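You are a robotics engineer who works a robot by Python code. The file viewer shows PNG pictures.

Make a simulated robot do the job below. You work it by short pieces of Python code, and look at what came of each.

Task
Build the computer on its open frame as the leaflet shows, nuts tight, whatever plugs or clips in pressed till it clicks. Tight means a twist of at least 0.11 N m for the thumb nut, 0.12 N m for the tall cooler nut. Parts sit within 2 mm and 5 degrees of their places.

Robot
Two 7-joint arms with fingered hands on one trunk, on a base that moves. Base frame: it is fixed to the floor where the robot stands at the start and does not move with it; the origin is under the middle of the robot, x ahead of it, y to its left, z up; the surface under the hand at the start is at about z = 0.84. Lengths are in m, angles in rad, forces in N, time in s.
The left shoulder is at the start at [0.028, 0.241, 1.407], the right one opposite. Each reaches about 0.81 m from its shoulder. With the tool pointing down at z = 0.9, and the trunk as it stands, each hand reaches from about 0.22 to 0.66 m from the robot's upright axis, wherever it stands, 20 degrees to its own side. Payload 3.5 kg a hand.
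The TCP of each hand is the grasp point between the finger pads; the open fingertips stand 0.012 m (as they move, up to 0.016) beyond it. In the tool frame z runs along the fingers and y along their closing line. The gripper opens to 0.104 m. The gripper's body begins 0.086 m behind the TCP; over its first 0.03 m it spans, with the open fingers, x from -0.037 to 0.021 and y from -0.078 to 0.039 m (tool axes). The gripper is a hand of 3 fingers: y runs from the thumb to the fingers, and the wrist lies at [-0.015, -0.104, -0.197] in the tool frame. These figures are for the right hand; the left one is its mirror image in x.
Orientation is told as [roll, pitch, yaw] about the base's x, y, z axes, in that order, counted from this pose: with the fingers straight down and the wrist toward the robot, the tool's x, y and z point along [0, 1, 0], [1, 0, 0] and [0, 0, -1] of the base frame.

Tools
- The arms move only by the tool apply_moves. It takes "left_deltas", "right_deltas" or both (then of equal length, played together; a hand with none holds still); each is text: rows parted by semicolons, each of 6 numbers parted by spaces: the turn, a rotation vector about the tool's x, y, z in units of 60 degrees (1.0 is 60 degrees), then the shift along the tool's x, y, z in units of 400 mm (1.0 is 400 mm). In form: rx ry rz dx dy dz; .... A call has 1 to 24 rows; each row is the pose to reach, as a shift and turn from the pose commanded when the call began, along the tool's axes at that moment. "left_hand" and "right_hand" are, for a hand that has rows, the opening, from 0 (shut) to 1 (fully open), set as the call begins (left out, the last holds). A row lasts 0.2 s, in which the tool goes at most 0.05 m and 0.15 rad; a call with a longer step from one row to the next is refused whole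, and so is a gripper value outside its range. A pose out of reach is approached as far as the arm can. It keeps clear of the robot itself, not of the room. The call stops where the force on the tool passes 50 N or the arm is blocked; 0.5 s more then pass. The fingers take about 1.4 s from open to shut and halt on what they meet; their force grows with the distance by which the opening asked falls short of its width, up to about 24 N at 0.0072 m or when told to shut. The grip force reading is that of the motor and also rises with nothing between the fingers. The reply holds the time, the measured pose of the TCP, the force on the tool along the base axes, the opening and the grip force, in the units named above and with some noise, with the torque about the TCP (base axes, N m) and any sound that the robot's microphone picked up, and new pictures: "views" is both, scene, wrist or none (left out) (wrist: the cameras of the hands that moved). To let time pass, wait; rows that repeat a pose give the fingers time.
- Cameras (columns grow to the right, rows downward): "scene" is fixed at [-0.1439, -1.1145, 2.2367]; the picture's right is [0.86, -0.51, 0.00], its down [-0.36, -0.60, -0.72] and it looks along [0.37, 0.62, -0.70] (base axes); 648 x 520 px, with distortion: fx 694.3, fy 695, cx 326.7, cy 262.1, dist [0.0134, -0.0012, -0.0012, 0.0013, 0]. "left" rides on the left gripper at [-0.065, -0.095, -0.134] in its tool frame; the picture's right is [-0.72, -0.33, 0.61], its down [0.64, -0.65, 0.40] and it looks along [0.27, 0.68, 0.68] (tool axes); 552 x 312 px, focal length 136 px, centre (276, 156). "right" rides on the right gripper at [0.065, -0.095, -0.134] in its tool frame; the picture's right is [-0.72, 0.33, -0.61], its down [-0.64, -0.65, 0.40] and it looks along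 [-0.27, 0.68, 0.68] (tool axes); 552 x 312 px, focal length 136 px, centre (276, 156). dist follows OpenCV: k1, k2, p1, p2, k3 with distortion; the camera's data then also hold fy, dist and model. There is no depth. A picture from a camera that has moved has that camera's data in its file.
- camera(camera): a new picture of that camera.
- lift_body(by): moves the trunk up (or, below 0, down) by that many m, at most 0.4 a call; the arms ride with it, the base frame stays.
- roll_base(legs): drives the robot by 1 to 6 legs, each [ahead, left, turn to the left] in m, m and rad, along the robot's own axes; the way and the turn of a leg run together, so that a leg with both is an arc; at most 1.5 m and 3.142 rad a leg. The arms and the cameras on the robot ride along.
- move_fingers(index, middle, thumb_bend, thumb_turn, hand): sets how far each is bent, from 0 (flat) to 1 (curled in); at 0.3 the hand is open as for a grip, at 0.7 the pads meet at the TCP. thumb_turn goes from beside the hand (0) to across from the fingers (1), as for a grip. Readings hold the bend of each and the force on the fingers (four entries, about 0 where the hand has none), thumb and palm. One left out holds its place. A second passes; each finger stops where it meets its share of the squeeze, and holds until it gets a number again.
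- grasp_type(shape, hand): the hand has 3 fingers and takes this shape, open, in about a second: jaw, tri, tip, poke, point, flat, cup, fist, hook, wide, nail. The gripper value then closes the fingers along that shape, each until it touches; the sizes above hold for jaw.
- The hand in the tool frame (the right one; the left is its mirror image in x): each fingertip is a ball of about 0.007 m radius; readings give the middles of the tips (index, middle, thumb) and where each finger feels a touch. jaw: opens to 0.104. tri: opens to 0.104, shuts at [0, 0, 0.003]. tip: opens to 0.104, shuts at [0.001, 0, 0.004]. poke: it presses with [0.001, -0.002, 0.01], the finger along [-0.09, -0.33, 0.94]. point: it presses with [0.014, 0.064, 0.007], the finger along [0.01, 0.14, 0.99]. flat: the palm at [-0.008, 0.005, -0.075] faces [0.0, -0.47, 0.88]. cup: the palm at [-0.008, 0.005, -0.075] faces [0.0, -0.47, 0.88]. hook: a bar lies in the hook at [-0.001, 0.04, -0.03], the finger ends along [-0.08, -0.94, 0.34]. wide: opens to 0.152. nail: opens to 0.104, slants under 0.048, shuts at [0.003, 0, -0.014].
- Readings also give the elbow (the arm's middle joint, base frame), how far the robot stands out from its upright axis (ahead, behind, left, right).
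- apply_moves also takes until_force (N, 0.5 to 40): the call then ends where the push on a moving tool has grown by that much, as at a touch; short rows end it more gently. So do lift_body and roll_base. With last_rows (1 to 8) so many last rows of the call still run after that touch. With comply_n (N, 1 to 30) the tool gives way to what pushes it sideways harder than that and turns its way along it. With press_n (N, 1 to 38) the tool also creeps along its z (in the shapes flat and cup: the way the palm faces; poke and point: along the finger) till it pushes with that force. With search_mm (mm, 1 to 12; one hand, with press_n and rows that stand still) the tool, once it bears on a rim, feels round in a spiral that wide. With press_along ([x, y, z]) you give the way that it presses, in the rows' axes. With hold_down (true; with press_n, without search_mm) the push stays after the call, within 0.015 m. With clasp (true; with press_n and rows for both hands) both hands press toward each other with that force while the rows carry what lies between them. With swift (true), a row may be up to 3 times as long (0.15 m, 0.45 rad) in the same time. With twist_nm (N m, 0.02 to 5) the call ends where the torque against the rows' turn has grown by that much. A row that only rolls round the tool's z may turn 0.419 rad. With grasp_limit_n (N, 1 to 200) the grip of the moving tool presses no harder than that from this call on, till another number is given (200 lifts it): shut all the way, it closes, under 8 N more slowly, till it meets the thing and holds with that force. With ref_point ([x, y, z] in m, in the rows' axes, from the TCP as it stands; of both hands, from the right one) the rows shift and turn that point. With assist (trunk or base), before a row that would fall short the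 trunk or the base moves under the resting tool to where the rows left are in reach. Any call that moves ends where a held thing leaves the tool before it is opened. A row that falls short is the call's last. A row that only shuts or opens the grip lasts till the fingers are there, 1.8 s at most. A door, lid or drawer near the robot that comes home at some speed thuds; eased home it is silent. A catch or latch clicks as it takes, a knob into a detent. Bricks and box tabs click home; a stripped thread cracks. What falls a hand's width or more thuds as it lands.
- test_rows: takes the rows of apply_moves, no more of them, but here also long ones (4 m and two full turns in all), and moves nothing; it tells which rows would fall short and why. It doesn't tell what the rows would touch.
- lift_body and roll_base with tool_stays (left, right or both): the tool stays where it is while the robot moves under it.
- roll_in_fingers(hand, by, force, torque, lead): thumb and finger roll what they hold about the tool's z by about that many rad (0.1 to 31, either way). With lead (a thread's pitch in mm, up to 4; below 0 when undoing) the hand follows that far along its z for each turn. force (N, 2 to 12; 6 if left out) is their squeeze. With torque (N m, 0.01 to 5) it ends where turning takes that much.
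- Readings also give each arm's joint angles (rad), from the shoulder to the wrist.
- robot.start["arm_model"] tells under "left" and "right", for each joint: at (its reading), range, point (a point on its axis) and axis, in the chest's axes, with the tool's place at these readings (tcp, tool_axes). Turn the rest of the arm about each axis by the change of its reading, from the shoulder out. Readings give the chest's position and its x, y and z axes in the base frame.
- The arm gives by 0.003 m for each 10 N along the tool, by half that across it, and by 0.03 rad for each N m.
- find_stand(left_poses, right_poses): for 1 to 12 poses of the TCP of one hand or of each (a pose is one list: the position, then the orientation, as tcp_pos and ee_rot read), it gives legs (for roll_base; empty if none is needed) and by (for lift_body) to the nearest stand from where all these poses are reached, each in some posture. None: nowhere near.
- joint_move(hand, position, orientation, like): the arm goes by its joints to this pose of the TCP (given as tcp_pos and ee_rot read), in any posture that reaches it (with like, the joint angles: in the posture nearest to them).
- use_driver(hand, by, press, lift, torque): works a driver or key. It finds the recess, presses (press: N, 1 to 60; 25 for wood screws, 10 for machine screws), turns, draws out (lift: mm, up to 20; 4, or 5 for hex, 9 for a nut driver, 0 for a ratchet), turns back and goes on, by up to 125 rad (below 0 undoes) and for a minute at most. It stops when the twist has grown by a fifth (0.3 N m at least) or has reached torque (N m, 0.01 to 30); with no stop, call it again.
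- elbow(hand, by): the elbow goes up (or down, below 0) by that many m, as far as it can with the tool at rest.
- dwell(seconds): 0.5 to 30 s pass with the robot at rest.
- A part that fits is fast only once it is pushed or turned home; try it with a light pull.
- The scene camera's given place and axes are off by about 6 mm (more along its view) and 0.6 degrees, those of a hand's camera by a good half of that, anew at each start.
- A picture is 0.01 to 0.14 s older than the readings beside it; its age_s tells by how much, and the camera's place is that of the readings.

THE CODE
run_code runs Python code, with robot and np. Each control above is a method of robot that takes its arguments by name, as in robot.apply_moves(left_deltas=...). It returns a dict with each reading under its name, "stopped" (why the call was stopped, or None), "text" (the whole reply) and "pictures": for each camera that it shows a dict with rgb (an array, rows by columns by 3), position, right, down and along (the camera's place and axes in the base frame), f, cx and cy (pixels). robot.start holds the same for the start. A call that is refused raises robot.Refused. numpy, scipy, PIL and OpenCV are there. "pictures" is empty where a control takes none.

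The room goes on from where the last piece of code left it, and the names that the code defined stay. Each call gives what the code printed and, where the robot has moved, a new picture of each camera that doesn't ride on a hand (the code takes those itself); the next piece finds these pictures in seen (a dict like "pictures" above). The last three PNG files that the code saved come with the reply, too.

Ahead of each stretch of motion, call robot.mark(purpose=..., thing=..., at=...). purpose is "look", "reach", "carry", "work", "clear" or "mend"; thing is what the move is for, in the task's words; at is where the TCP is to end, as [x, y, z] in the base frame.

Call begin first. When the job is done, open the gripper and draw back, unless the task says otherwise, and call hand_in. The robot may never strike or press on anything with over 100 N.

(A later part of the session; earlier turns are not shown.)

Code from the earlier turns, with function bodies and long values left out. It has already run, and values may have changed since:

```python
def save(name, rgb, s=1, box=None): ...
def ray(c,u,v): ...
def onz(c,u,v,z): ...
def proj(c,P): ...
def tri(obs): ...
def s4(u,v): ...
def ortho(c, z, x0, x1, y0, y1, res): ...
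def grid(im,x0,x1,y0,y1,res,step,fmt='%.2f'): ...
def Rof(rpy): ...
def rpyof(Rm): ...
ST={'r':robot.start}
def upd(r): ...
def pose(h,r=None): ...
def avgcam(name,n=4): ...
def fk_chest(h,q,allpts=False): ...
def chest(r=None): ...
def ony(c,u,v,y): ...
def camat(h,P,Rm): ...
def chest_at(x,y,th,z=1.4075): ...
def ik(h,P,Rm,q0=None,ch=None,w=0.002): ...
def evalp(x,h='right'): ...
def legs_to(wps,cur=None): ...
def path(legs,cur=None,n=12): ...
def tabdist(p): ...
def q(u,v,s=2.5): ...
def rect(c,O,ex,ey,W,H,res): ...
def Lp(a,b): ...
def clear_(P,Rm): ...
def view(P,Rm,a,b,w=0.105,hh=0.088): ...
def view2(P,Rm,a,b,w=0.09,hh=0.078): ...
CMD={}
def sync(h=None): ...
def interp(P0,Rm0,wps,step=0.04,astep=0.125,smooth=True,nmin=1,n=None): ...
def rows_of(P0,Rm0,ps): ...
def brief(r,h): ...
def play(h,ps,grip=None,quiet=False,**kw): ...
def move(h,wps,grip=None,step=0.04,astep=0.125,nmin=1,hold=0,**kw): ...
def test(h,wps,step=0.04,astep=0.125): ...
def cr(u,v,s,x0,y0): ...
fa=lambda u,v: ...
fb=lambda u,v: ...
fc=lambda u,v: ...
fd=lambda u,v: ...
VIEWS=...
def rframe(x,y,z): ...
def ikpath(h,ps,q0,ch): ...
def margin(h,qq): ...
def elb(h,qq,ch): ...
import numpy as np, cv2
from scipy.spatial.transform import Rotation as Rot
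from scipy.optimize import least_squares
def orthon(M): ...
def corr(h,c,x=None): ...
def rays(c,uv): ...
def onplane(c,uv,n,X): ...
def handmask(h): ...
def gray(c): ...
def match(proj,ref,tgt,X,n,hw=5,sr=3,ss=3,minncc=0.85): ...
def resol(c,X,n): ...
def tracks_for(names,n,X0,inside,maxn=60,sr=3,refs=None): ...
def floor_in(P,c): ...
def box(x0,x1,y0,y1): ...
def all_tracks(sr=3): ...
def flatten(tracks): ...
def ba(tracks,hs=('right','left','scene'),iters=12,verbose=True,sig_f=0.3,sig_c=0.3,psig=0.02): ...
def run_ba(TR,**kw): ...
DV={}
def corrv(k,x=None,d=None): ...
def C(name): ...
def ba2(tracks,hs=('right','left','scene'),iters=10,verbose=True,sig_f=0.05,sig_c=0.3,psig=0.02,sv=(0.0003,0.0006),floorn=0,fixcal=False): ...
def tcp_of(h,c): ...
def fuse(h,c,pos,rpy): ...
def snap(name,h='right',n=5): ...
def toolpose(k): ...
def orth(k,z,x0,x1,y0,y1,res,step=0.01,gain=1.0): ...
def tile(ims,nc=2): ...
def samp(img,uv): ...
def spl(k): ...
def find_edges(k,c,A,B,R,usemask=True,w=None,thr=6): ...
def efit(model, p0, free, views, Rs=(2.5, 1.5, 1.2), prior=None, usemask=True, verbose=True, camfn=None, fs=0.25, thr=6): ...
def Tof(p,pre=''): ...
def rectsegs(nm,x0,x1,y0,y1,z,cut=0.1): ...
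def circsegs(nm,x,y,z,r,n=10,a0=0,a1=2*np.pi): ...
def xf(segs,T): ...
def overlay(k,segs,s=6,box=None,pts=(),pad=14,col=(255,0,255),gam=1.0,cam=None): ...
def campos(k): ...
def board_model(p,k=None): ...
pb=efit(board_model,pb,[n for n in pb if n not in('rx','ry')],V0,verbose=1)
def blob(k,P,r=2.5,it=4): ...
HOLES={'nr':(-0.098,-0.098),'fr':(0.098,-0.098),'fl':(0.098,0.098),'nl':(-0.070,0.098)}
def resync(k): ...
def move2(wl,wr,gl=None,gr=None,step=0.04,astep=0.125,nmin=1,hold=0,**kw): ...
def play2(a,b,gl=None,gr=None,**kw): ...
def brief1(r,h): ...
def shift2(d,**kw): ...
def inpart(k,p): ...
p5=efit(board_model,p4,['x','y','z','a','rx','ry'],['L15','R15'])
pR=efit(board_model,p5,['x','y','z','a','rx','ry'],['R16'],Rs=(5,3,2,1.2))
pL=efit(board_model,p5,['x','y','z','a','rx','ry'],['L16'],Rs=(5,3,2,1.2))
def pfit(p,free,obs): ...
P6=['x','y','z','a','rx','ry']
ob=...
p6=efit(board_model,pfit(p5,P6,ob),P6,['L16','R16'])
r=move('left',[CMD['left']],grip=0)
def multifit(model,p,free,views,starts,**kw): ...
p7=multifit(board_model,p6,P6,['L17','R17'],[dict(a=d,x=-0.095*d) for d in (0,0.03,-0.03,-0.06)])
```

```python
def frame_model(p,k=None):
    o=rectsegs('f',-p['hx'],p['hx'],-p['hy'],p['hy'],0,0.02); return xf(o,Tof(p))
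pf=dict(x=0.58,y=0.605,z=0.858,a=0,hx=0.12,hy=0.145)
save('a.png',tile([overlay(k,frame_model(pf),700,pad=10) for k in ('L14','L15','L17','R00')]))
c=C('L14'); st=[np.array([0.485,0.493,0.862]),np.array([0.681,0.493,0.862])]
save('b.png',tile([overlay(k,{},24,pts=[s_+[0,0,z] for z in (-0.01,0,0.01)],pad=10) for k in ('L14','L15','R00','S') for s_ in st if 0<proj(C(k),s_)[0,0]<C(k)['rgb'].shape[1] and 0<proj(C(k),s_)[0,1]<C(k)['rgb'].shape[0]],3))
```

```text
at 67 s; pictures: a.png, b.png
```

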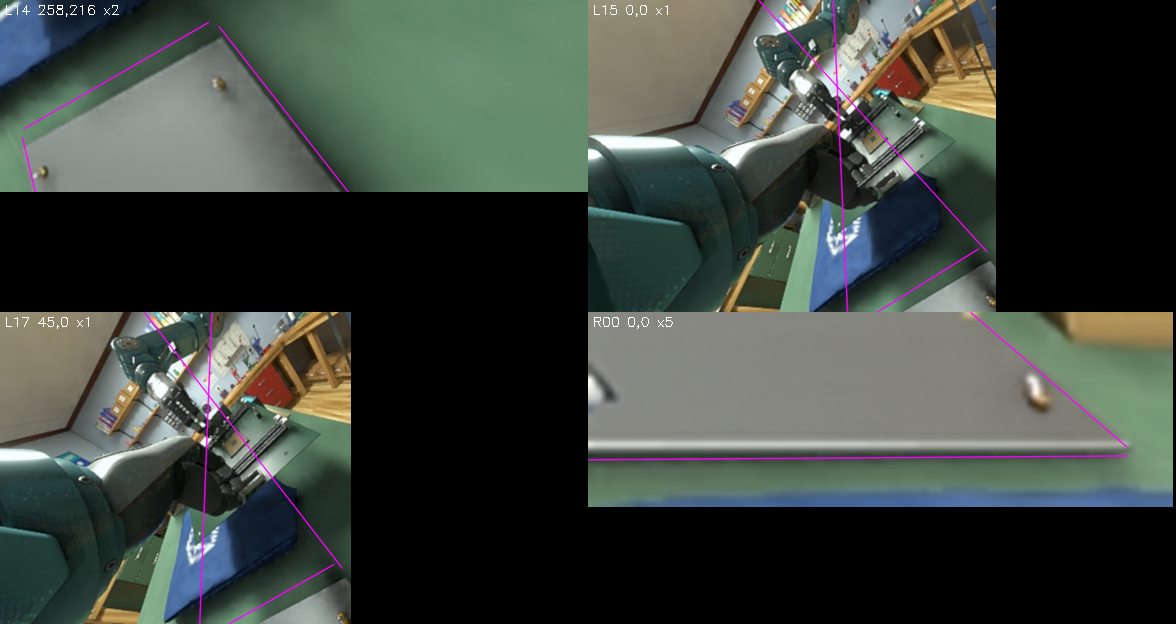

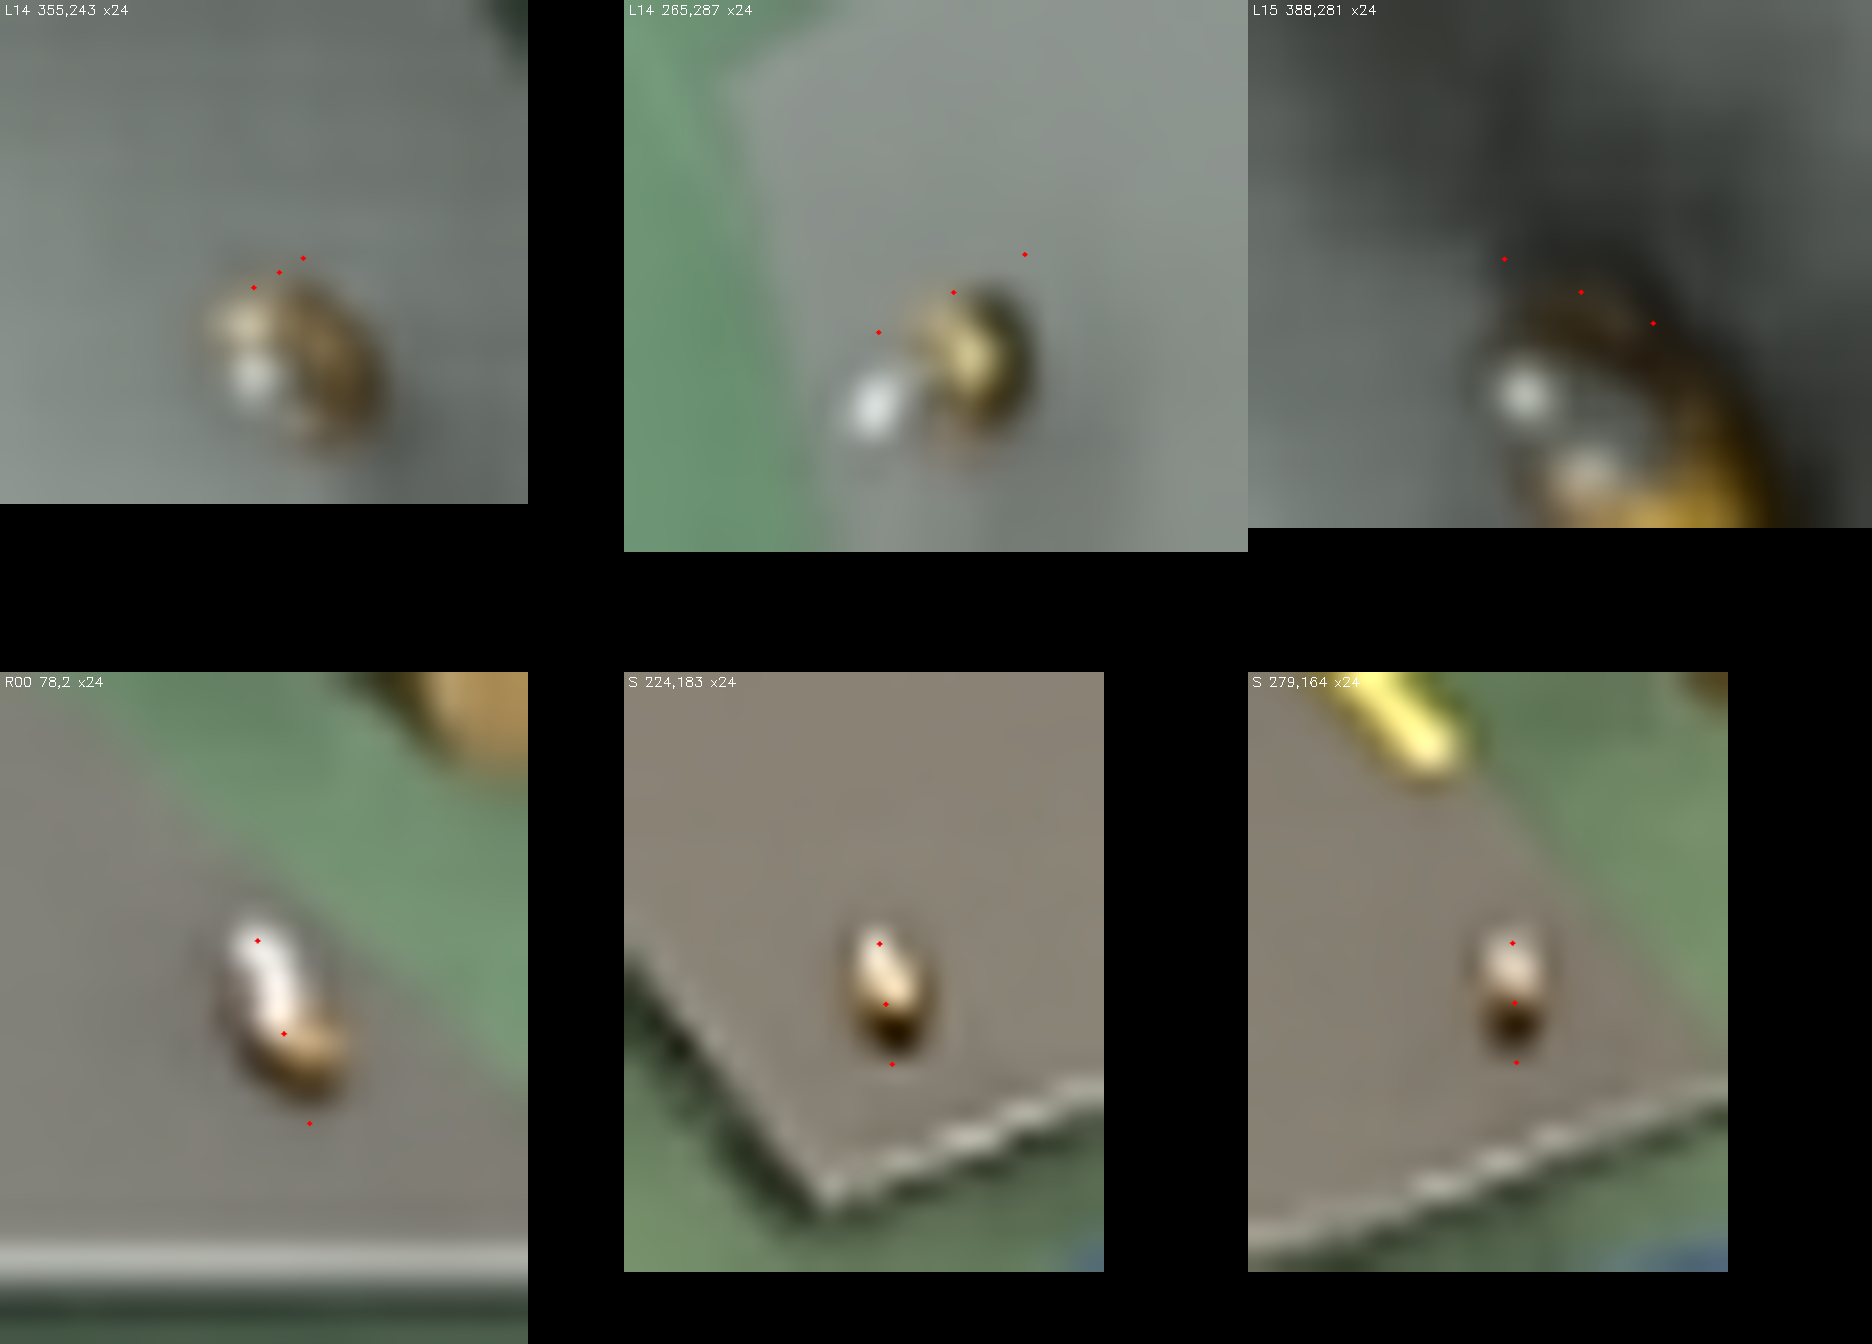

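```python
tp=lambda k,u,v,s,x0,y0:(C(k),*cr(u,v,s,x0,y0))
print('nr tip',tri([tp('L14',250,372,24,355,243),tp('L15',277,395,24,388,281),tp('S',254,268,24,224,183)]))
print('fr tip',tri([tp('L14',246,408,24,265,287),tp('R00',256,268,24,78,2),tp('S',262,276,24,279,164)]))
print('fr post top',tri([tp('L14',335,362,24,265,287),tp('R00',283,352,24,78,2),tp('S',264,318,24,279,164)]))
print('corner',tri([tp('L14',222,37,2,258,216),tp('S',205,520,24,224,183)]))
def frame_model(p,k=None):
    o=rectsegs('f',-p['hx'],p['hx'],-p['hy'],p['hy'],0,0.02)
    if k:
        cp=campos(k)
        if k in('L14',): o['f-x']=(np.array([-p['hx'],-p['hy']+0.002,0]),np.array([-p['hx'],-0.04,0])); o['f+x']=(np.array([p['hx'],-p['hy']+0.002,0]),np.array([p['hx'],-0.1,0])); o.pop('f+y')
        if k in('L15','L17'): o={'f-y':(np.array([-p['hx']+0.002,-p['hy'],0]),np.array([0,-p['hy'],0])),'f-x':(np.array([-p['hx'],-p['hy']+0.002,0]),np.array([-p['hx'],-p['hy']+0.02,0]))}
        if k=='R00': o={'f-y':(np.array([-0.05,-p['hy'],0]),np.array([0.115,-p['hy'],0])),'f+x':(np.array([p['hx'],-p['hy']+0.002,0]),np.array([p['hx'],-0.07,0]))}
    return xf(o,Tof(p))
pf=efit(frame_model,dict(pf,x=0.583,y=0.612,z=0.857),['x','y','z','a','hx','hy'],['L14','L15','L17','S','L00','R00'],Rs=(4,2.5,1.5,1.2),verbose=2,thr=3)
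```

```text
nr tip (array([0.4876, 0.4963, 0.87  ]), [0.0011, 0.0005, 0.0014])
fr tip (array([0.6834, 0.4965, 0.8695]), [0.0019, 0.0003, 0.0015])
fr post top (array([0.6833, 0.4969, 0.8605]), [0.0002, 0.0005, 0.0005])
corner (array([0.4652, 0.4726, 0.8527]), [0.0013, 0.0013])
n 360 med px 0.154 x=0.5836(0.2) y=0.6107(0.3) z=0.8575(0.2) a=0.0037(1.3) hx=0.1200(0.2) hy=0.1455(0.3)
[('L14', 'f-y', 19, 0.49), ('L14', 'f+x', 10, -0.05), ('L14', 'f-x', 51, 0.09), ('L15', 'f-y', 14, -0.05), ('L15', 'f-x', 12, -0.05), ('L17', 'f-y', 18, 0.08), ('L17', 'f-x', 12, -0.55), ('S', 'f-y', 34, 0.04), ('S', 'f+x', 29, 0.16), ('S', 'f+y', 32, 0.01), ('S', 'f-x', 29, 0.4), ('L00', 'f+y', 17, 0.36), ('L00', 'f-x', 24, 0.63), ('R00', 'f-y', 43, -0.03), ('R00', 'f+x', 16, -0.23)]
at 67 s; pictures: none, as the robot has not moved
```

```python
def carry_to(pcur,ptgt,n,**kw):
    Tc=Tof(pcur); Tt=Tof(ptgt); mids=interp(Tc[0],Tc[1],[Tt],n=n); out={}
    for h in ('left','right'):
        P,Rm=CMD[h]; rel=Tc[1].T@(P-Tc[0]); Rr=Tc[1].T@Rm; out[h]=[(Q+RR@rel,RR@Rr) for Q,RR in mids]
    return out['left'],out['right']
tg=dict(p7,x=0.570,y=0.296,z=1.0,a=-0.006,rx=0,ry=0)
a,b=carry_to(p7,tg,6)
print(robot.test_rows(left_deltas=rows_of(*CMD['left'],a),right_deltas=rows_of(*CMD['right'],b))['text'])
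d=np.array([0.015,0.297,-0.135])
for cz in (1.27,1.25):
    ch=chest_at(0.045,0.588,0,cz)
    for h,pp in (('left',a[-1]),('right',b[-1])):
        o=ikpath(h,[(pp[0]+d,pp[1])]*2,np.array(ST['r'][h+'_joint angles']),ch)[-1]; print(cz,h,round(o[1],4),o[0].round(2),elb(h,o[0],ch).round(2))
```

```text
every row is in reach
left fingertips at the last pose, as now bent (base frame): [[0.573, 0.384, 1.007], [0.591, 0.383, 1.007], [0.582, 0.405, 1.007]]
right fingertips at the last pose, as now bent (base frame): [[0.552, 0.215, 1.023], [0.571, 0.216, 1.022], [0.558, 0.183, 1.017]]
1.27 left 0.0035 [ 1.16  0.   -0.54  0.2   1.22 -1.36 -1.73] [0.36 0.81 1.17]
1.27 right 0.0 [ 0.91  0.27 -0.73  0.79  1.59 -1.28 -1.41] [0.32 0.29 1.1 ]
1.25 left 0.0 [ 1.14  0.04 -0.55  0.33  1.22 -1.42 -1.64] [0.36 0.82 1.14]
1.25 right 0.0 [ 0.92  0.3  -0.73  0.87  1.59 -1.29 -1.34] [0.32 0.28 1.08]
at 67 s; pictures: scene
```

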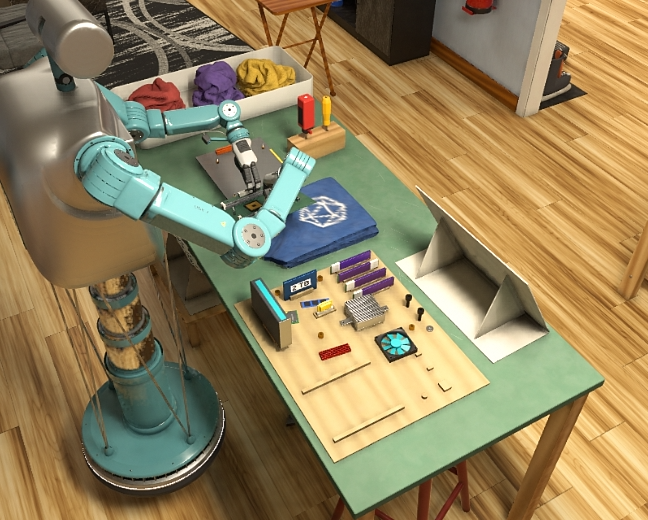

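```python
tg=dict(p7,x=0.550,y=0.298,z=1.005,a=-0.006,rx=0,ry=0)
a,b=carry_to(p7,tg,6)
robot.mark(purpose='carry',thing='mainboard',at=[0.575,0.496,0.885])
r=play2(a,b)
snap('L18','left'); snap('R18')
p8=multifit(board_model,tg,P6,['L18','R18'],[dict(a=d) for d in (0,0.02,-0.02)])
print(inpart('L18',p8).round(1),'\n',inpart('R18',p8).round(1))
if not r['stopped'] and inpart('L18',p8)[:,2].max()<9.5:
    lg=legs_to([(0.065,0.587,0.0)]); print(lg)
    r=upd(robot.roll_base(legs=lg)); brief(r,'left'); brief1(r,'right'); print(r['robot x, y, heading']); sync()
    snap('L19','left'); snap('R19')
    d=toolpose('R19')[0]-toolpose('R18')[0]
    p9=multifit(board_model,dict(p8,x=p8['x']+d[0],y=p8['y']+d[1],z=p8['z']+d[2]),P6,['L19','R19'],[dict(a=d) for d in (0,0.02,-0.02)])
    print(inpart('L19',p9).round(1),'\n',inpart('R19',p9).round(1))
    save('l.png',VIEWS['L19'][1]['rgb'],2.5); save('r.png',VIEWS['R19'][1]['rgb'],2.5)
```

```text
t 68.7 stop: None | P [0.5636 0.3979 1.0153] rpy [-0.013 -0.053 -1.662] F [1.3, -1.4, -0.2] T [0.02, -0.04, 0.09] w 0.0054 gf 23.6 [16.6, 9.0, 0.1, 0.0, 24.4, 0.0]
    left_touch : [[-0.0092, 0.0081, 0.0044], [0.0101, 0.0059, 0.0037], [-0.0004, -0.005, 0.0025]]
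    right_touch : [[0.0053, 0.0129, 0.0034], [-0.0104, 0.0131, 0.004], [-0.0002, -0.0117, 0.0032]]
    left joints allow a turn about the tool's z of : [0.175, -3.316]
    right joints allow a turn about the tool's z of : [3.142, -0.524]
    right P [0.5383 0.1994 1.0269] rpy [ 0.036 -0.252  1.511] F [-1.4, 1.6, -5.2] T [-0.31, -0.02, 0.1] w 0.0174 gf 24.5 [16.1, 9.5, 0.0, 0.1, 23.9, 0.0]
score 122.6
n 203 med px 0.183 x=0.5499(0.1) y=0.2980(0.2) z=1.0036(0.1) a=-0.0114(1.3) rx=0.0030(2.4) ry=0.0134(2.1)
[[  2.9  89.    9.5]
 [ 21.7  88.    8.5]
 [ 11.4 109.9   8.6]] 
 [[ -15.7  -81.9   24.3]
 [   0.6  -80.7   23.1]
 [ -11.3 -113.2   18. ]]
at 69 s; pictures: scene
```

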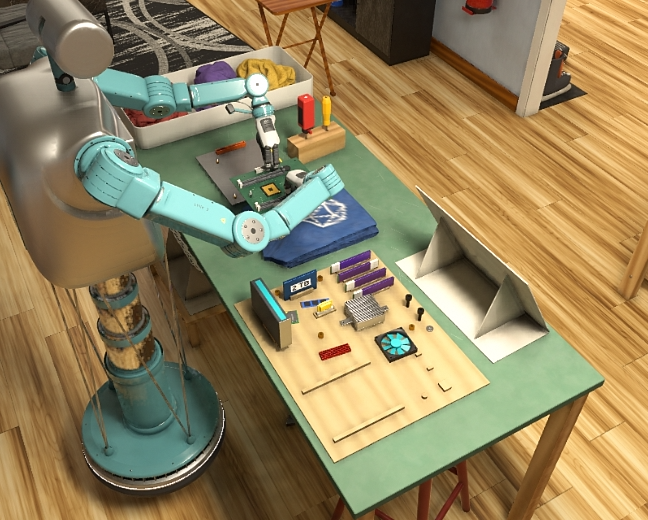

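```python
for k,pp in (('L17',p7),('L18',p8)):
    q_=efit(board_model,pp,P6,[k]); P,Rm=toolpose(k); T=Tof(q_); print(k,(T[1].T@(P-T[0])*1e3).round(1),Rot.from_matrix(T[1].T@Rm@Rof([0,0,-np.pi/2]).T).as_rotvec().round(3))
save('a.png',tile([overlay(k,{},12,box=(250,135,340,215),pts=[toolpose(k)[0]],gam=0.7) for k in ('L17','L18')]))
print(ST['r']['left_fingertips'],VIEWS['L17'][1]['reading']['left_fingertips'])
```

```text
n 98 med px 0.184 x=0.4909(0.2) y=0.2874(0.4) z=0.9797(0.4) a=0.0455(5.6) rx=-0.2628(5.7) ry=-0.0020(5.2)
L17 [10.2 99.3 10.4] [-0.059  0.005 -0.085]
n 101 med px 0.147 x=0.5511(0.2) y=0.2995(0.3) z=1.0049(0.4) a=-0.0095(3.4) rx=0.0103(5.1) ry=0.0127(5.4)
L18 [11.3 98.2 10.4] [-0.063  0.002 -0.083]
[[-0.0085, 0.0112, 0.0035], [0.0103, 0.0107, 0.0045], [-0.0017, -0.0103, 0.0032]] [[-0.0079, 0.0116, 0.0035], [0.0103, 0.0107, 0.0045], [-0.0011, -0.01, 0.0035]]
at 69 s; pictures: none, as the robot has not moved
```

```python
lg=legs_to([(0.065,0.587,0.0)]); print(lg)
r=upd(robot.roll_base(legs=lg)); brief(r,'left'); brief1(r,'right'); print(r['robot x, y, heading']); sync()
snap('L19','left'); snap('R19')
def follow(p,k0,k1):
    P0,R0_=toolpose(k0);P1,R1_=toolpose(k1);T=Tof(p); D=R1_@R0_.T; c_=P1+D@(T[0]-P0); e=Rot.from_matrix(D@T[1]).as_euler('xyz')
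    return dict(p,x=c_[0],y=c_[1],z=c_[2],rx=e[0],ry=e[1],a=e[2])
p9=efit(board_model,follow(p8,'R18','R19'),P6,['L19','R19'])
print(inpart('L19',p9).round(1),'\n',inpart('R19',p9).round(1))
if not r['stopped']:
    r=upd(robot.lift_body(by=-0.105)); brief(r,'left'); brief1(r,'right'); print(r['chest position'],r['left_joint angles'],r['right_joint angles']); sync()
    snap('L20','left'); snap('R20')
    p10=efit(board_model,follow(p9,'R19','R20'),P6,['L20','R20']); print(inpart('L20',p10).round(1),'\n',inpart('R20',p10).round(1))
    save('l.png',VIEWS['L20'][1]['rgb'],5,(200,40,450,300)); save('r.png',VIEWS['R20'][1]['rgb'],5,(130,40,380,300))
```

```text
[[0.03381279589993669, 0.29580321289946776, 0.005999999999999783]]
t 71.3 stop: None | P [0.597  0.6987 1.0151] rpy [-0.01  -0.052 -1.639] F [4.1, -3.5, 0.0] T [0.02, -0.01, 0.59] w 0.0039 gf 24.0 [29.6, 2.2, 0.0, 0.0, 26.3, 0.0]
    left_touch : [[-0.0167, 0.0085, 0.004], [0.0059, 0.0031, 0.0009], [-0.005, -0.0064, 0.0029]]
    right_touch : [[0.0033, 0.0125, 0.0026], [-0.0107, 0.0142, 0.0044], [0.0003, -0.0118, 0.0042]]
    right P [0.5715 0.502  1.027 ] rpy [ 0.037 -0.252  1.523] F [-3.8, 3.2, -5.0] T [-0.31, 0.05, 0.24] w 0.0179 gf 23.9 [17.4, 10.3, 0.0, 0.0, 24.8, 0.1]
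[0.063, 0.592, 0.008]
n 217 med px 0.188 x=0.5809(0.1) y=0.5999(0.2) z=1.0042(0.1) a=0.0113(1.4) rx=0.0147(2.1) ry=0.0469(2.1)
[[ -0.8  88.    6.6]
 [ 27.1  95.4  10.4]
 [ 13.5 108.4   5.8]] 
 [[ -13.9  -81.2   24.1]
 [   0.6  -80.5   23.8]
 [ -10.4 -114.5   18.2]]
t 73.2 stop: None | P [0.5959 0.6998 0.9109] rpy [-0.01  -0.054 -1.625] F [1.9, 0.1, 0.1] T [-0.08, -0.01, 0.35] w 0.0031 gf 24.0 [22.8, 8.1, 0.0, 0.1, 20.2, 0.0]
    left_touch : [[-0.0109, 0.0099, 0.0057], [0.0066, 0.0084, 0.0065], [-0.0011, -0.003, 0.0015]]
    right_touch : [[0.0029, 0.0106, 0.0022], [-0.0099, 0.0116, 0.0031], [0.0004, -0.0143, 0.0034]]
    right P [0.5707 0.5016 0.9219] rpy [ 0.043 -0.254  1.527] F [-3.1, -1.2, -5.1] T [-0.29, 0.01, 0.17] w 0.018 gf 23.9 [15.5, 9.4, 0.0, 0.1, 25.3, 0.0]
[0.0931, 0.5903, 1.2801] [0.885, 0.162, -0.422, 0.983, 1.1, -1.559, -1.333] [0.771, 0.318, -0.52, 1.197, 1.408, -1.4, -1.194]
n 213 med px 0.142 x=0.5805(0.1) y=0.5984(0.2) z=0.8984(0.2) a=-0.0070(1.5) rx=0.0229(2.1) ry=0.0860(2.4)
[[  4.3  88.5   7. ]
 [ 26.   96.5  11.1]
 [ 13.7 108.8   8.1]] 
 [[ -13.   -81.1   24.5]
 [   0.2  -80.7   25.5]
 [ -11.  -113.6   17.5]]
at 73 s; pictures: scene, l.png, r.png
```

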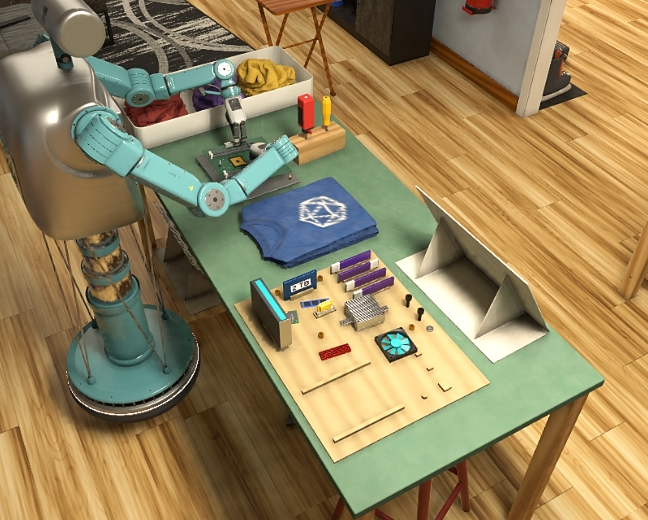

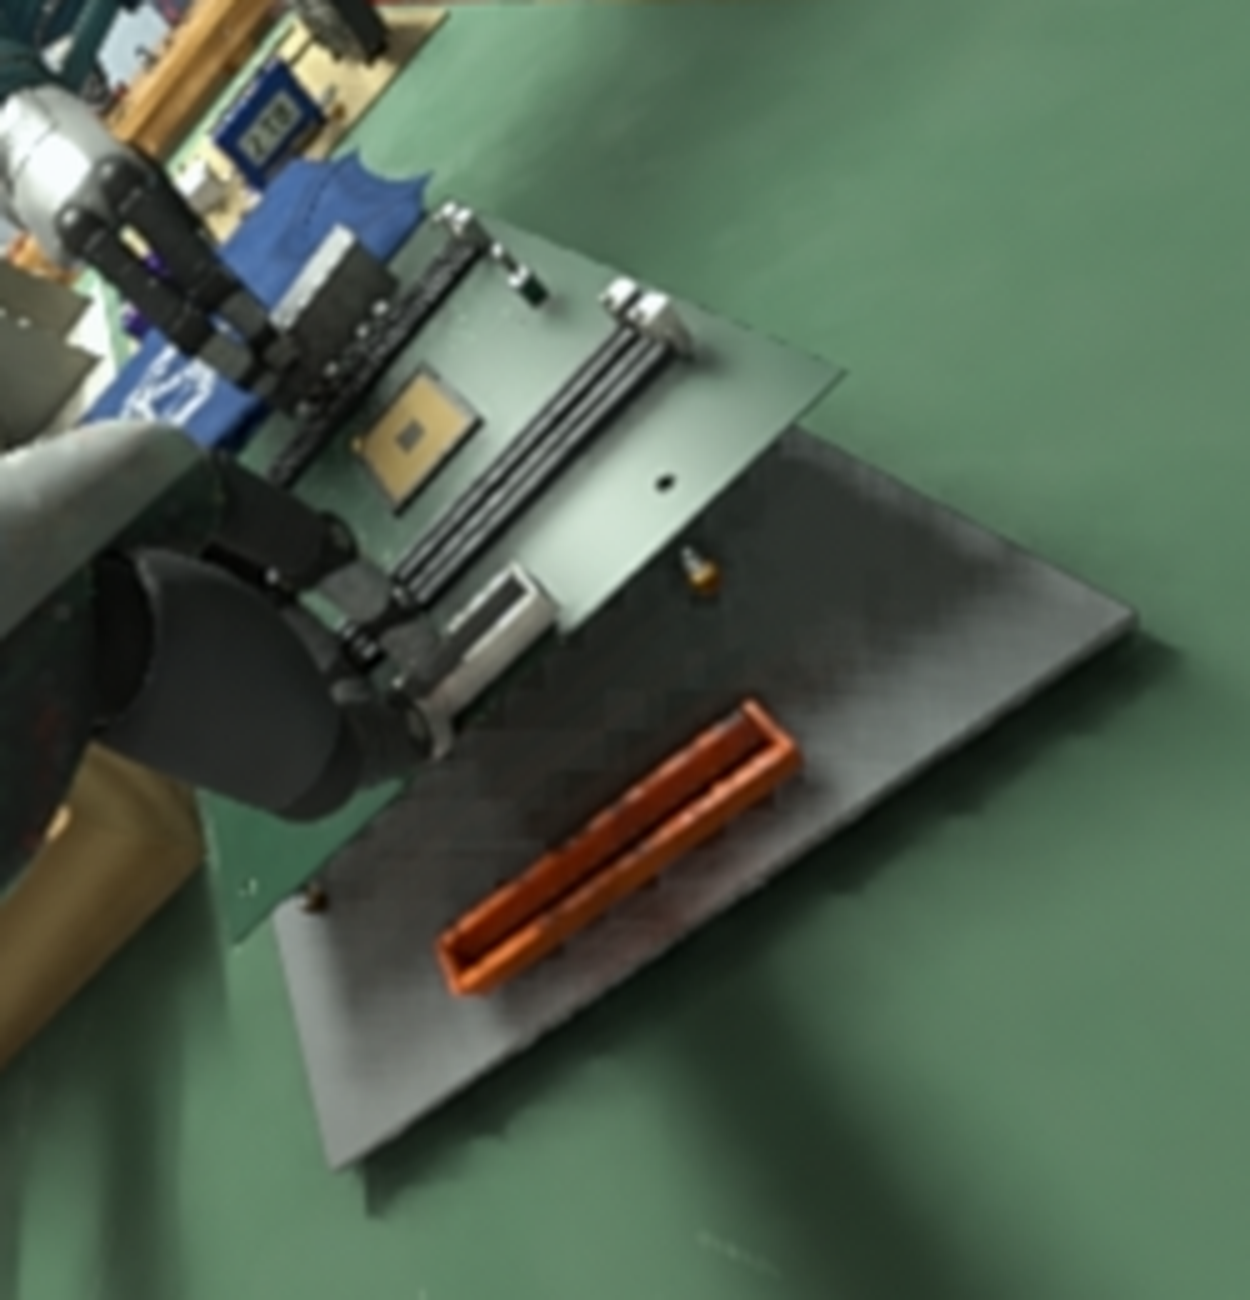

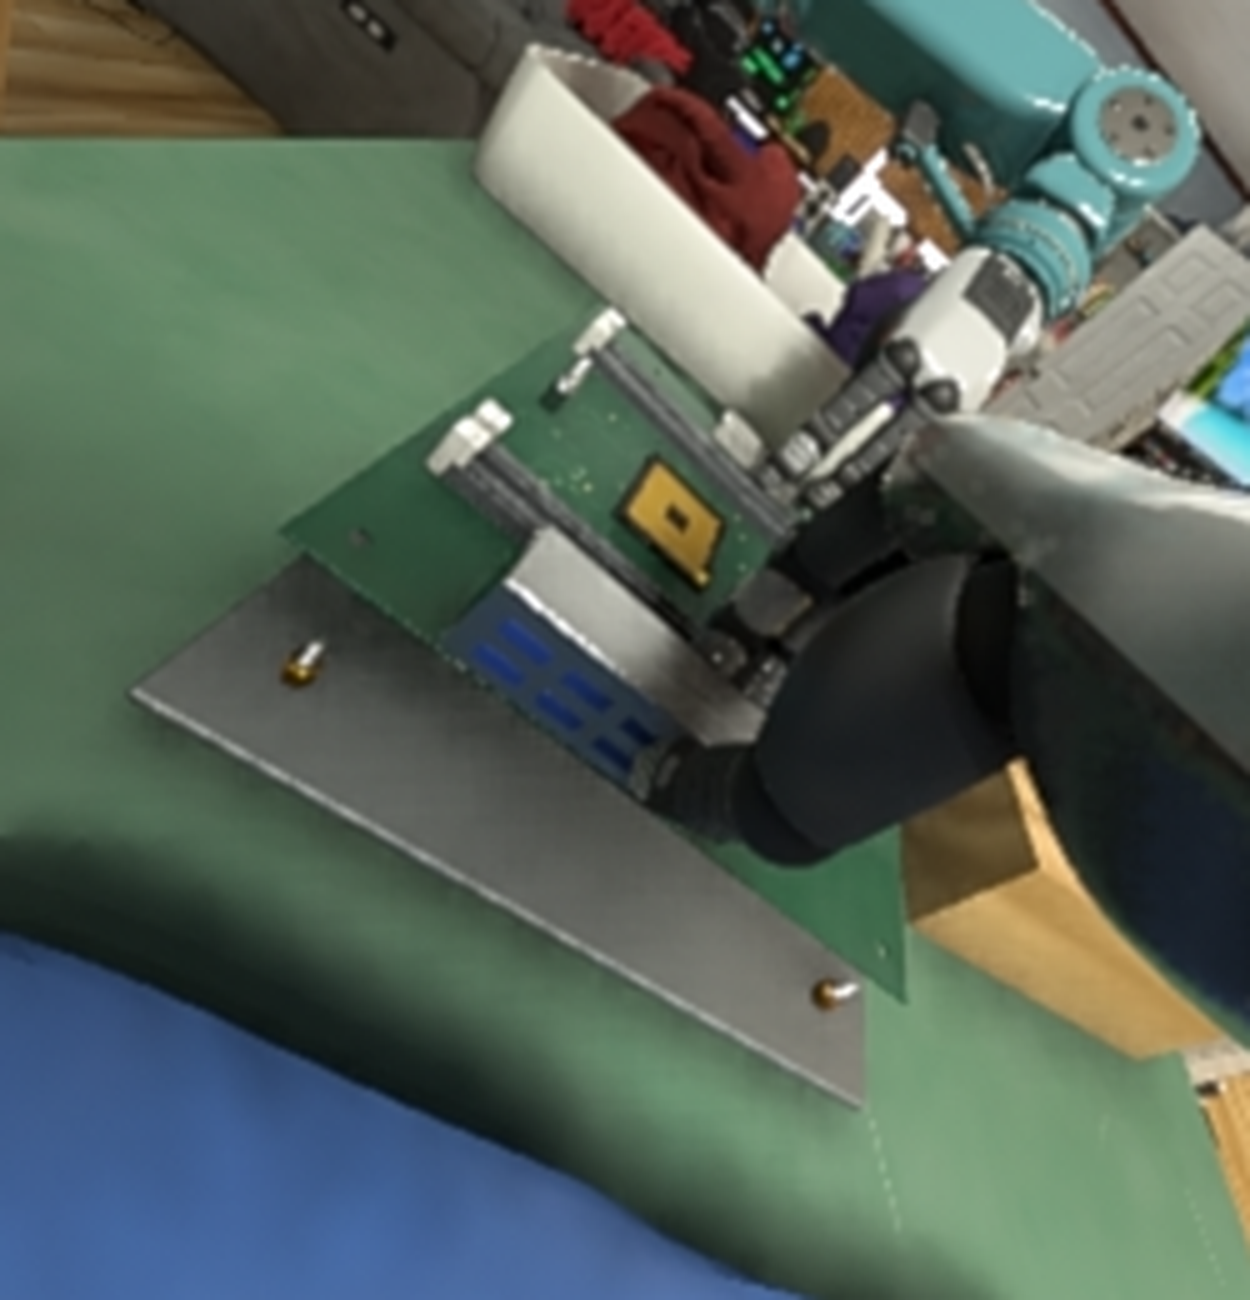

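```python
def cylsil(nm,k,x,y,r,z0,z1):
    cp=campos(k); d=np.array([x,y])-cp[:2]; D=np.linalg.norm(d); d/=D; n=np.array([-d[1],d[0]]); al=min(r/D,0.9); o={}
    for s,t in ((1,'a'),(-1,'b')):
        xy=np.array([x,y])+r*(s*n*np.sqrt(1-al*al)-d*al); o[nm+t]=(np.r_[xy,z0],np.r_[xy,z1])
    return o
def arc(nm,k,x,y,z,r,near=True,n=4,half=1.3):
    cp=campos(k); a=np.arctan2(cp[1]-y,cp[0]-x)+(0 if near else np.pi); return circsegs(nm,x,y,z,r,n,a-half,a+half)
ps=dict(x=0.5855,y=0.5945,z=0.8605,a=0.001,rp=0.002,rb=0.004,hb=0.006,hp=0.011)
SV={'R20':['nr','fr'],'L20':['nl','fl'],'R19':['nr','fr'],'L19':['nl','fl'],'L14':['nr','fr']}
def studxy(p,n): T=Tof(p); return (T[0]+T[1]@np.r_[HOLES[n],0])
def stud_model(p,k):
    o={}
    for n in SV[k]:
        x,y,z=studxy(p,n)
        o.update(cylsil(n+'p',k,x,y,p['rp'],z+0.005,z+p['hp']-0.001)); o.update(cylsil(n+'b',k,x,y,p['rb'],z-p['hb'],z)); o.update(arc(n+'c',k,x,y,z-p['hb'],p['rb']))
    return o
def showstuds(ps,keys):
    return tile([overlay(k,{a:b for a,b in stud_model(ps,k).items() if a[:2]==n},20,pts=[studxy(ps,n),studxy(ps,n)+[0,0,ps['hp']]],pad=5,gam=0.7) for k in keys for n in SV[k]],4)
save('a.png',showstuds(ps,['R20','L20','R19','L19']))
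```

```text
at 73 s; pictures: a.png
```

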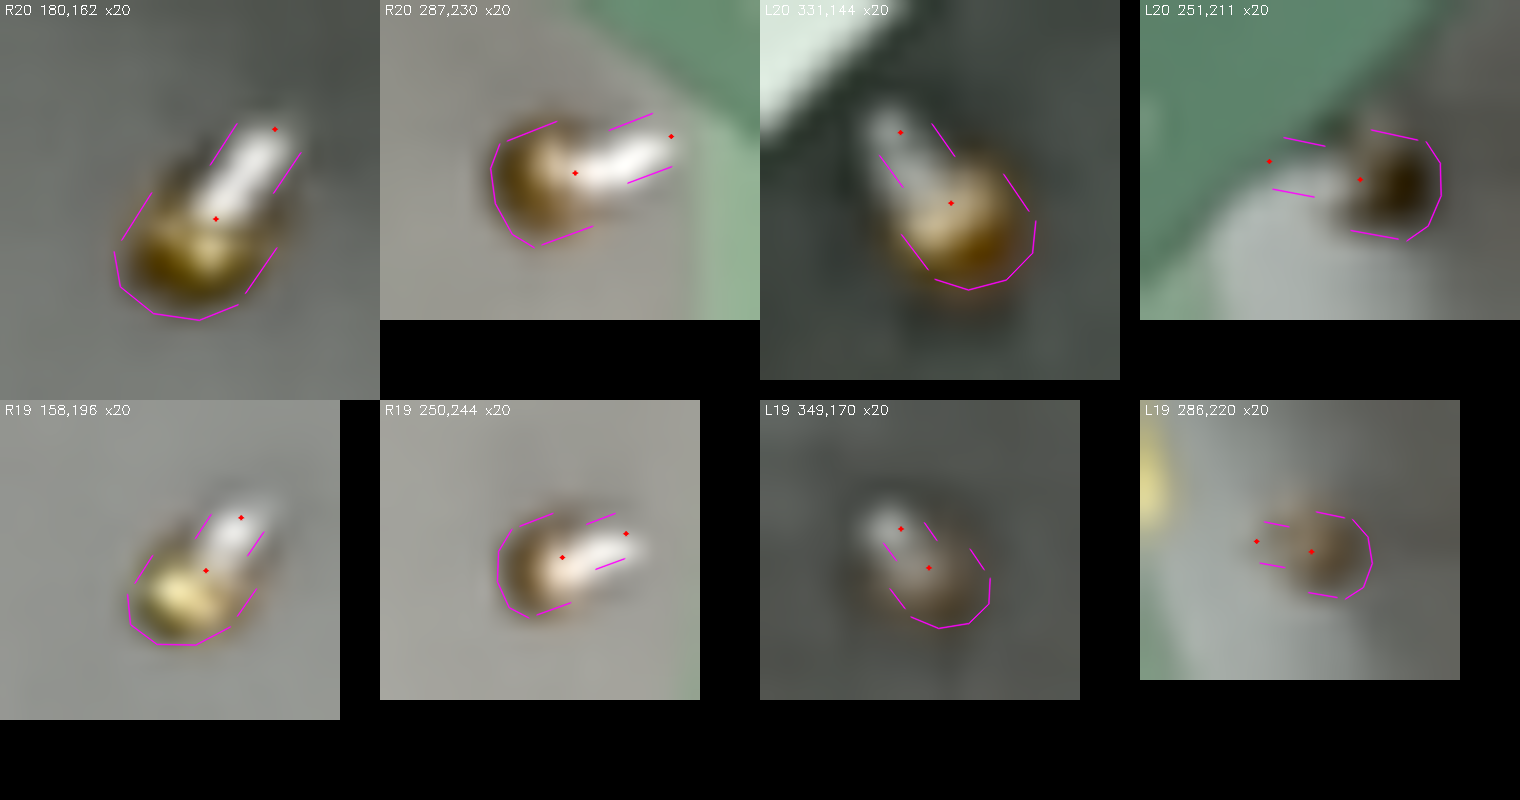

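```python
def efit(model,p0,free,views,Rs=(2.5,1.5,1.2),prior=None,usemask=True,verbose=True,camfree=(),fs=0.25,thr=6,csig=(0.0005,0.001),commit=True,sig=0.4):
    p=dict(p0); nf=len(free); camfree=list(camfree); d0={k:DV.get(k,np.zeros(6)).copy() for k in views}; dv=dict(d0); cs={k:C(k) for k in views}; cw=1/np.r_[[csig[0]]*3,[csig[1]]*3]
    for R in Rs:
        obs=[]
        for k in views:
            for nm,sg in model(p,k).items():
                t,uv=find_edges(k,cs[k],sg[0],sg[1],R,usemask,sg[2] if len(sg)>2 else None,thr)
                if len(t): obs.append((k,nm,uv))
        nob=sum(len(o[2]) for o in obs); cache={}
        def f(x,det=False):
            pp=dict(p); pp.update(zip(free,x[:nf])); key=x[:nf].tobytes()
            if key not in cache: cache[key]={k:model(pp,k) for k in views}
            ms=cache[key]; out=[]; cc=dict(cs); pr=[sig*(pp[n]-v[0])/v[1] for n,v in (prior or {}).items()]
            for i,k in enumerate(camfree):
                d=x[nf+6*i:nf+6*i+6]; cc[k]=corrv(k,d=d); pr+=list(sig*d*cw)
            for k in views:
                ob=[o for o in obs if o[0]==k]
                if not ob: continue
                E=proj(cc[k],np.array([ms[k][nm][j] if nm in ms[k] else np.array([j,0,0.]) for _,nm,_ in ob for j in (0,1)])).reshape(-1,2,2)
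                for (k_,nm,uv),(a,b) in zip(ob,E):
                    d=(b-a)/np.linalg.norm(b-a); out.append((uv-a)@np.array([-d[1],d[0]])*(nm in ms[k]))
            if det: return out
            e=np.concatenate(out); e=np.sign(e)*fs*np.sqrt(np.log1p((e/fs)**2))
            return np.concatenate([e,np.array(pr)])
        x0=np.r_[[p[n] for n in free],np.concatenate([dv[k] for k in camfree]) if camfree else []]
        def jac(x):
            f0=f(x); return np.stack([(f(x+1e-6*np.eye(len(x))[j])-f0)/1e-6 for j in range(len(x))],1)
        s=least_squares(f,x0,jac=jac,x_scale=1e-3,ftol=1e-4,max_nfev=25); p.update(zip(free,s.x[:nf]))
        for i,k in enumerate(camfree): dv[k]=s.x[nf+6*i:nf+6*i+6].copy(); cs[k]=corrv(k,d=dv[k])
    J=s.jac; sd=np.sqrt(np.diag(np.linalg.pinv(J.T@J)))*0.35
    if commit: DV.update({k:dv[k] for k in camfree})
    if verbose:
        print('n',nob,'med px',np.median(np.abs(s.fun[:nob])).round(3),' '.join('%s=%.4f(%.1f)'%(n,p[n],e*1e3) for n,e in zip(free,sd)))
        if camfree: print('  cams',{k:((VIEWS[k][1]['W0']@dv[k][:3]*1e3).round(1).tolist(),(VIEWS[k][1]['W0']@dv[k][3:]*1e3).round(1).tolist()) for k in camfree})
        if verbose>1: print([(k,nm,len(r),float(np.median(r).round(2))) for (k,nm,_),r in zip(obs,f(s.x,True))])
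    return p
def sub(p,pre): return {k[len(pre):]:v for k,v in p.items() if k.startswith(pre)}
def pre_(p,pre): return {pre+k:v for k,v in p.items()}
def seg(a,b): return (np.array(a,float),np.array(b,float))
def frame_full(p,k):
    o={}; T=Tof(p); cp=T[1].T@(campos(k)-T[0])
    for n in SV.get(k,[]):
        x,y,z=studxy(p,n); o.update(cylsil(n+'b',k,x,y,p['rb'],z-p['hb'],z)); o.update(arc(n+'c',k,x,y,z-p['hb'],p['rb']))
    x0,x1,y0,y1,z=p['x0'],p['x1'],p['y0'],p['y1'],-p['hb']; e={}
    if k[0]=='R': e={'-y':seg((x0+.003,y0,z-p['th']),(x1-.003,y0,z-p['th'])),'-x':seg((x0,y0+.003,z),(x0,y0+0.045,z)),'+x':seg((x1,y0+.003,z),(x1,y0+0.025,z))}
    elif k=='L14': e={'-y':seg((x0+.003,y0,z),(x1-.003,y0,z)),'-x':seg((x0,y0+.003,z),(x0,-0.03,z)),'+x':seg((x1,y0+.003,z),(x1,y0+0.03,z))}
    else: e={'+y':seg((x0+.003,y1,z-p['th']*(cp[1]>y1)),(x1-.003,y1,z-p['th']*(cp[1]>y1))),'-x':seg((x0,y1-.003,z),(x0,y1-0.06,z)),'+x':seg((x1,y1-.003,z),(x1,y1-0.055,z))}
    o.update(xf(e,T)); return o
ps.update(x0=-0.12,x1=0.12,y0=-0.122,y1=0.168,th=0.003,rb=0.0045)
BP={'20':p10,'19':p9}
def joint(p,k):
    o=frame_full(p,k)
    if k[1:] in BP: o.update(board_model(dict(pb,**sub(p,'b'+k[1:])),k))
    return o
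pj=dict(ps)
for t,v in BP.items(): pj.update(pre_({n:v[n] for n in P6},'b'+t))
vs=['R20','L20','R19','L19','L14']
pj=efit(joint,pj,['x','y','z','a','rb','hb','x0','x1','y0','y1','th']+['b'+t+n for t in BP for n in P6],vs,camfree=vs,thr=3,prior={'hb':(0.006,0.001),'th':(0.003,0.002)},Rs=(3,2,1.2))
save('a.png',tile([overlay(k,joint(pj,k),4,box=b_,gam=0.7) for k,b_ in (('R20',(140,80,330,280)),('L20',(230,70,440,290)))]))
save('b.png',showstuds(pj,['R20','L20','L14']))
```

```text
n 957 med px 0.119 x=0.5855(0.3) y=0.5941(0.3) z=0.8598(1.0) a=-0.0002(0.6) rb=0.0029(0.1) hb=0.0060(0.9) x0=-0.1206(0.2) x1=0.1214(0.3) y0=-0.1217(0.2) y1=0.1675(0.3) th=0.0020(0.6) b20x=0.5804(0.3) b20y=0.5986(0.3) b20z=0.8985(0.3) b20a=-0.0060(1.4) b20rx=0.0233(2.1) b20ry=0.0864(2.2) b19x=0.5808(0.2) b19y=0.6001(0.3) b19z=1.0043(0.3) b19a=0.0127(1.2) b19rx=0.0149(1.9) b19ry=0.0478(1.8)
  cams {'R20': ([0.1, -0.1, 0.3], [-0.2, -0.5, 0.5]), 'L20': ([-0.3, -0.0, -0.1], [-0.2, 0.2, 0.2]), 'R19': ([0.2, -0.0, 0.1], [0.6, 0.3, 0.5]), 'L19': ([-0.2, 0.3, 0.1], [-0.5, -0.3, -1.0]), 'L14': ([0.4, -0.1, -0.4], [-0.2, 0.0, -1.1])}
at 73 s; pictures: a.png, b.png
```

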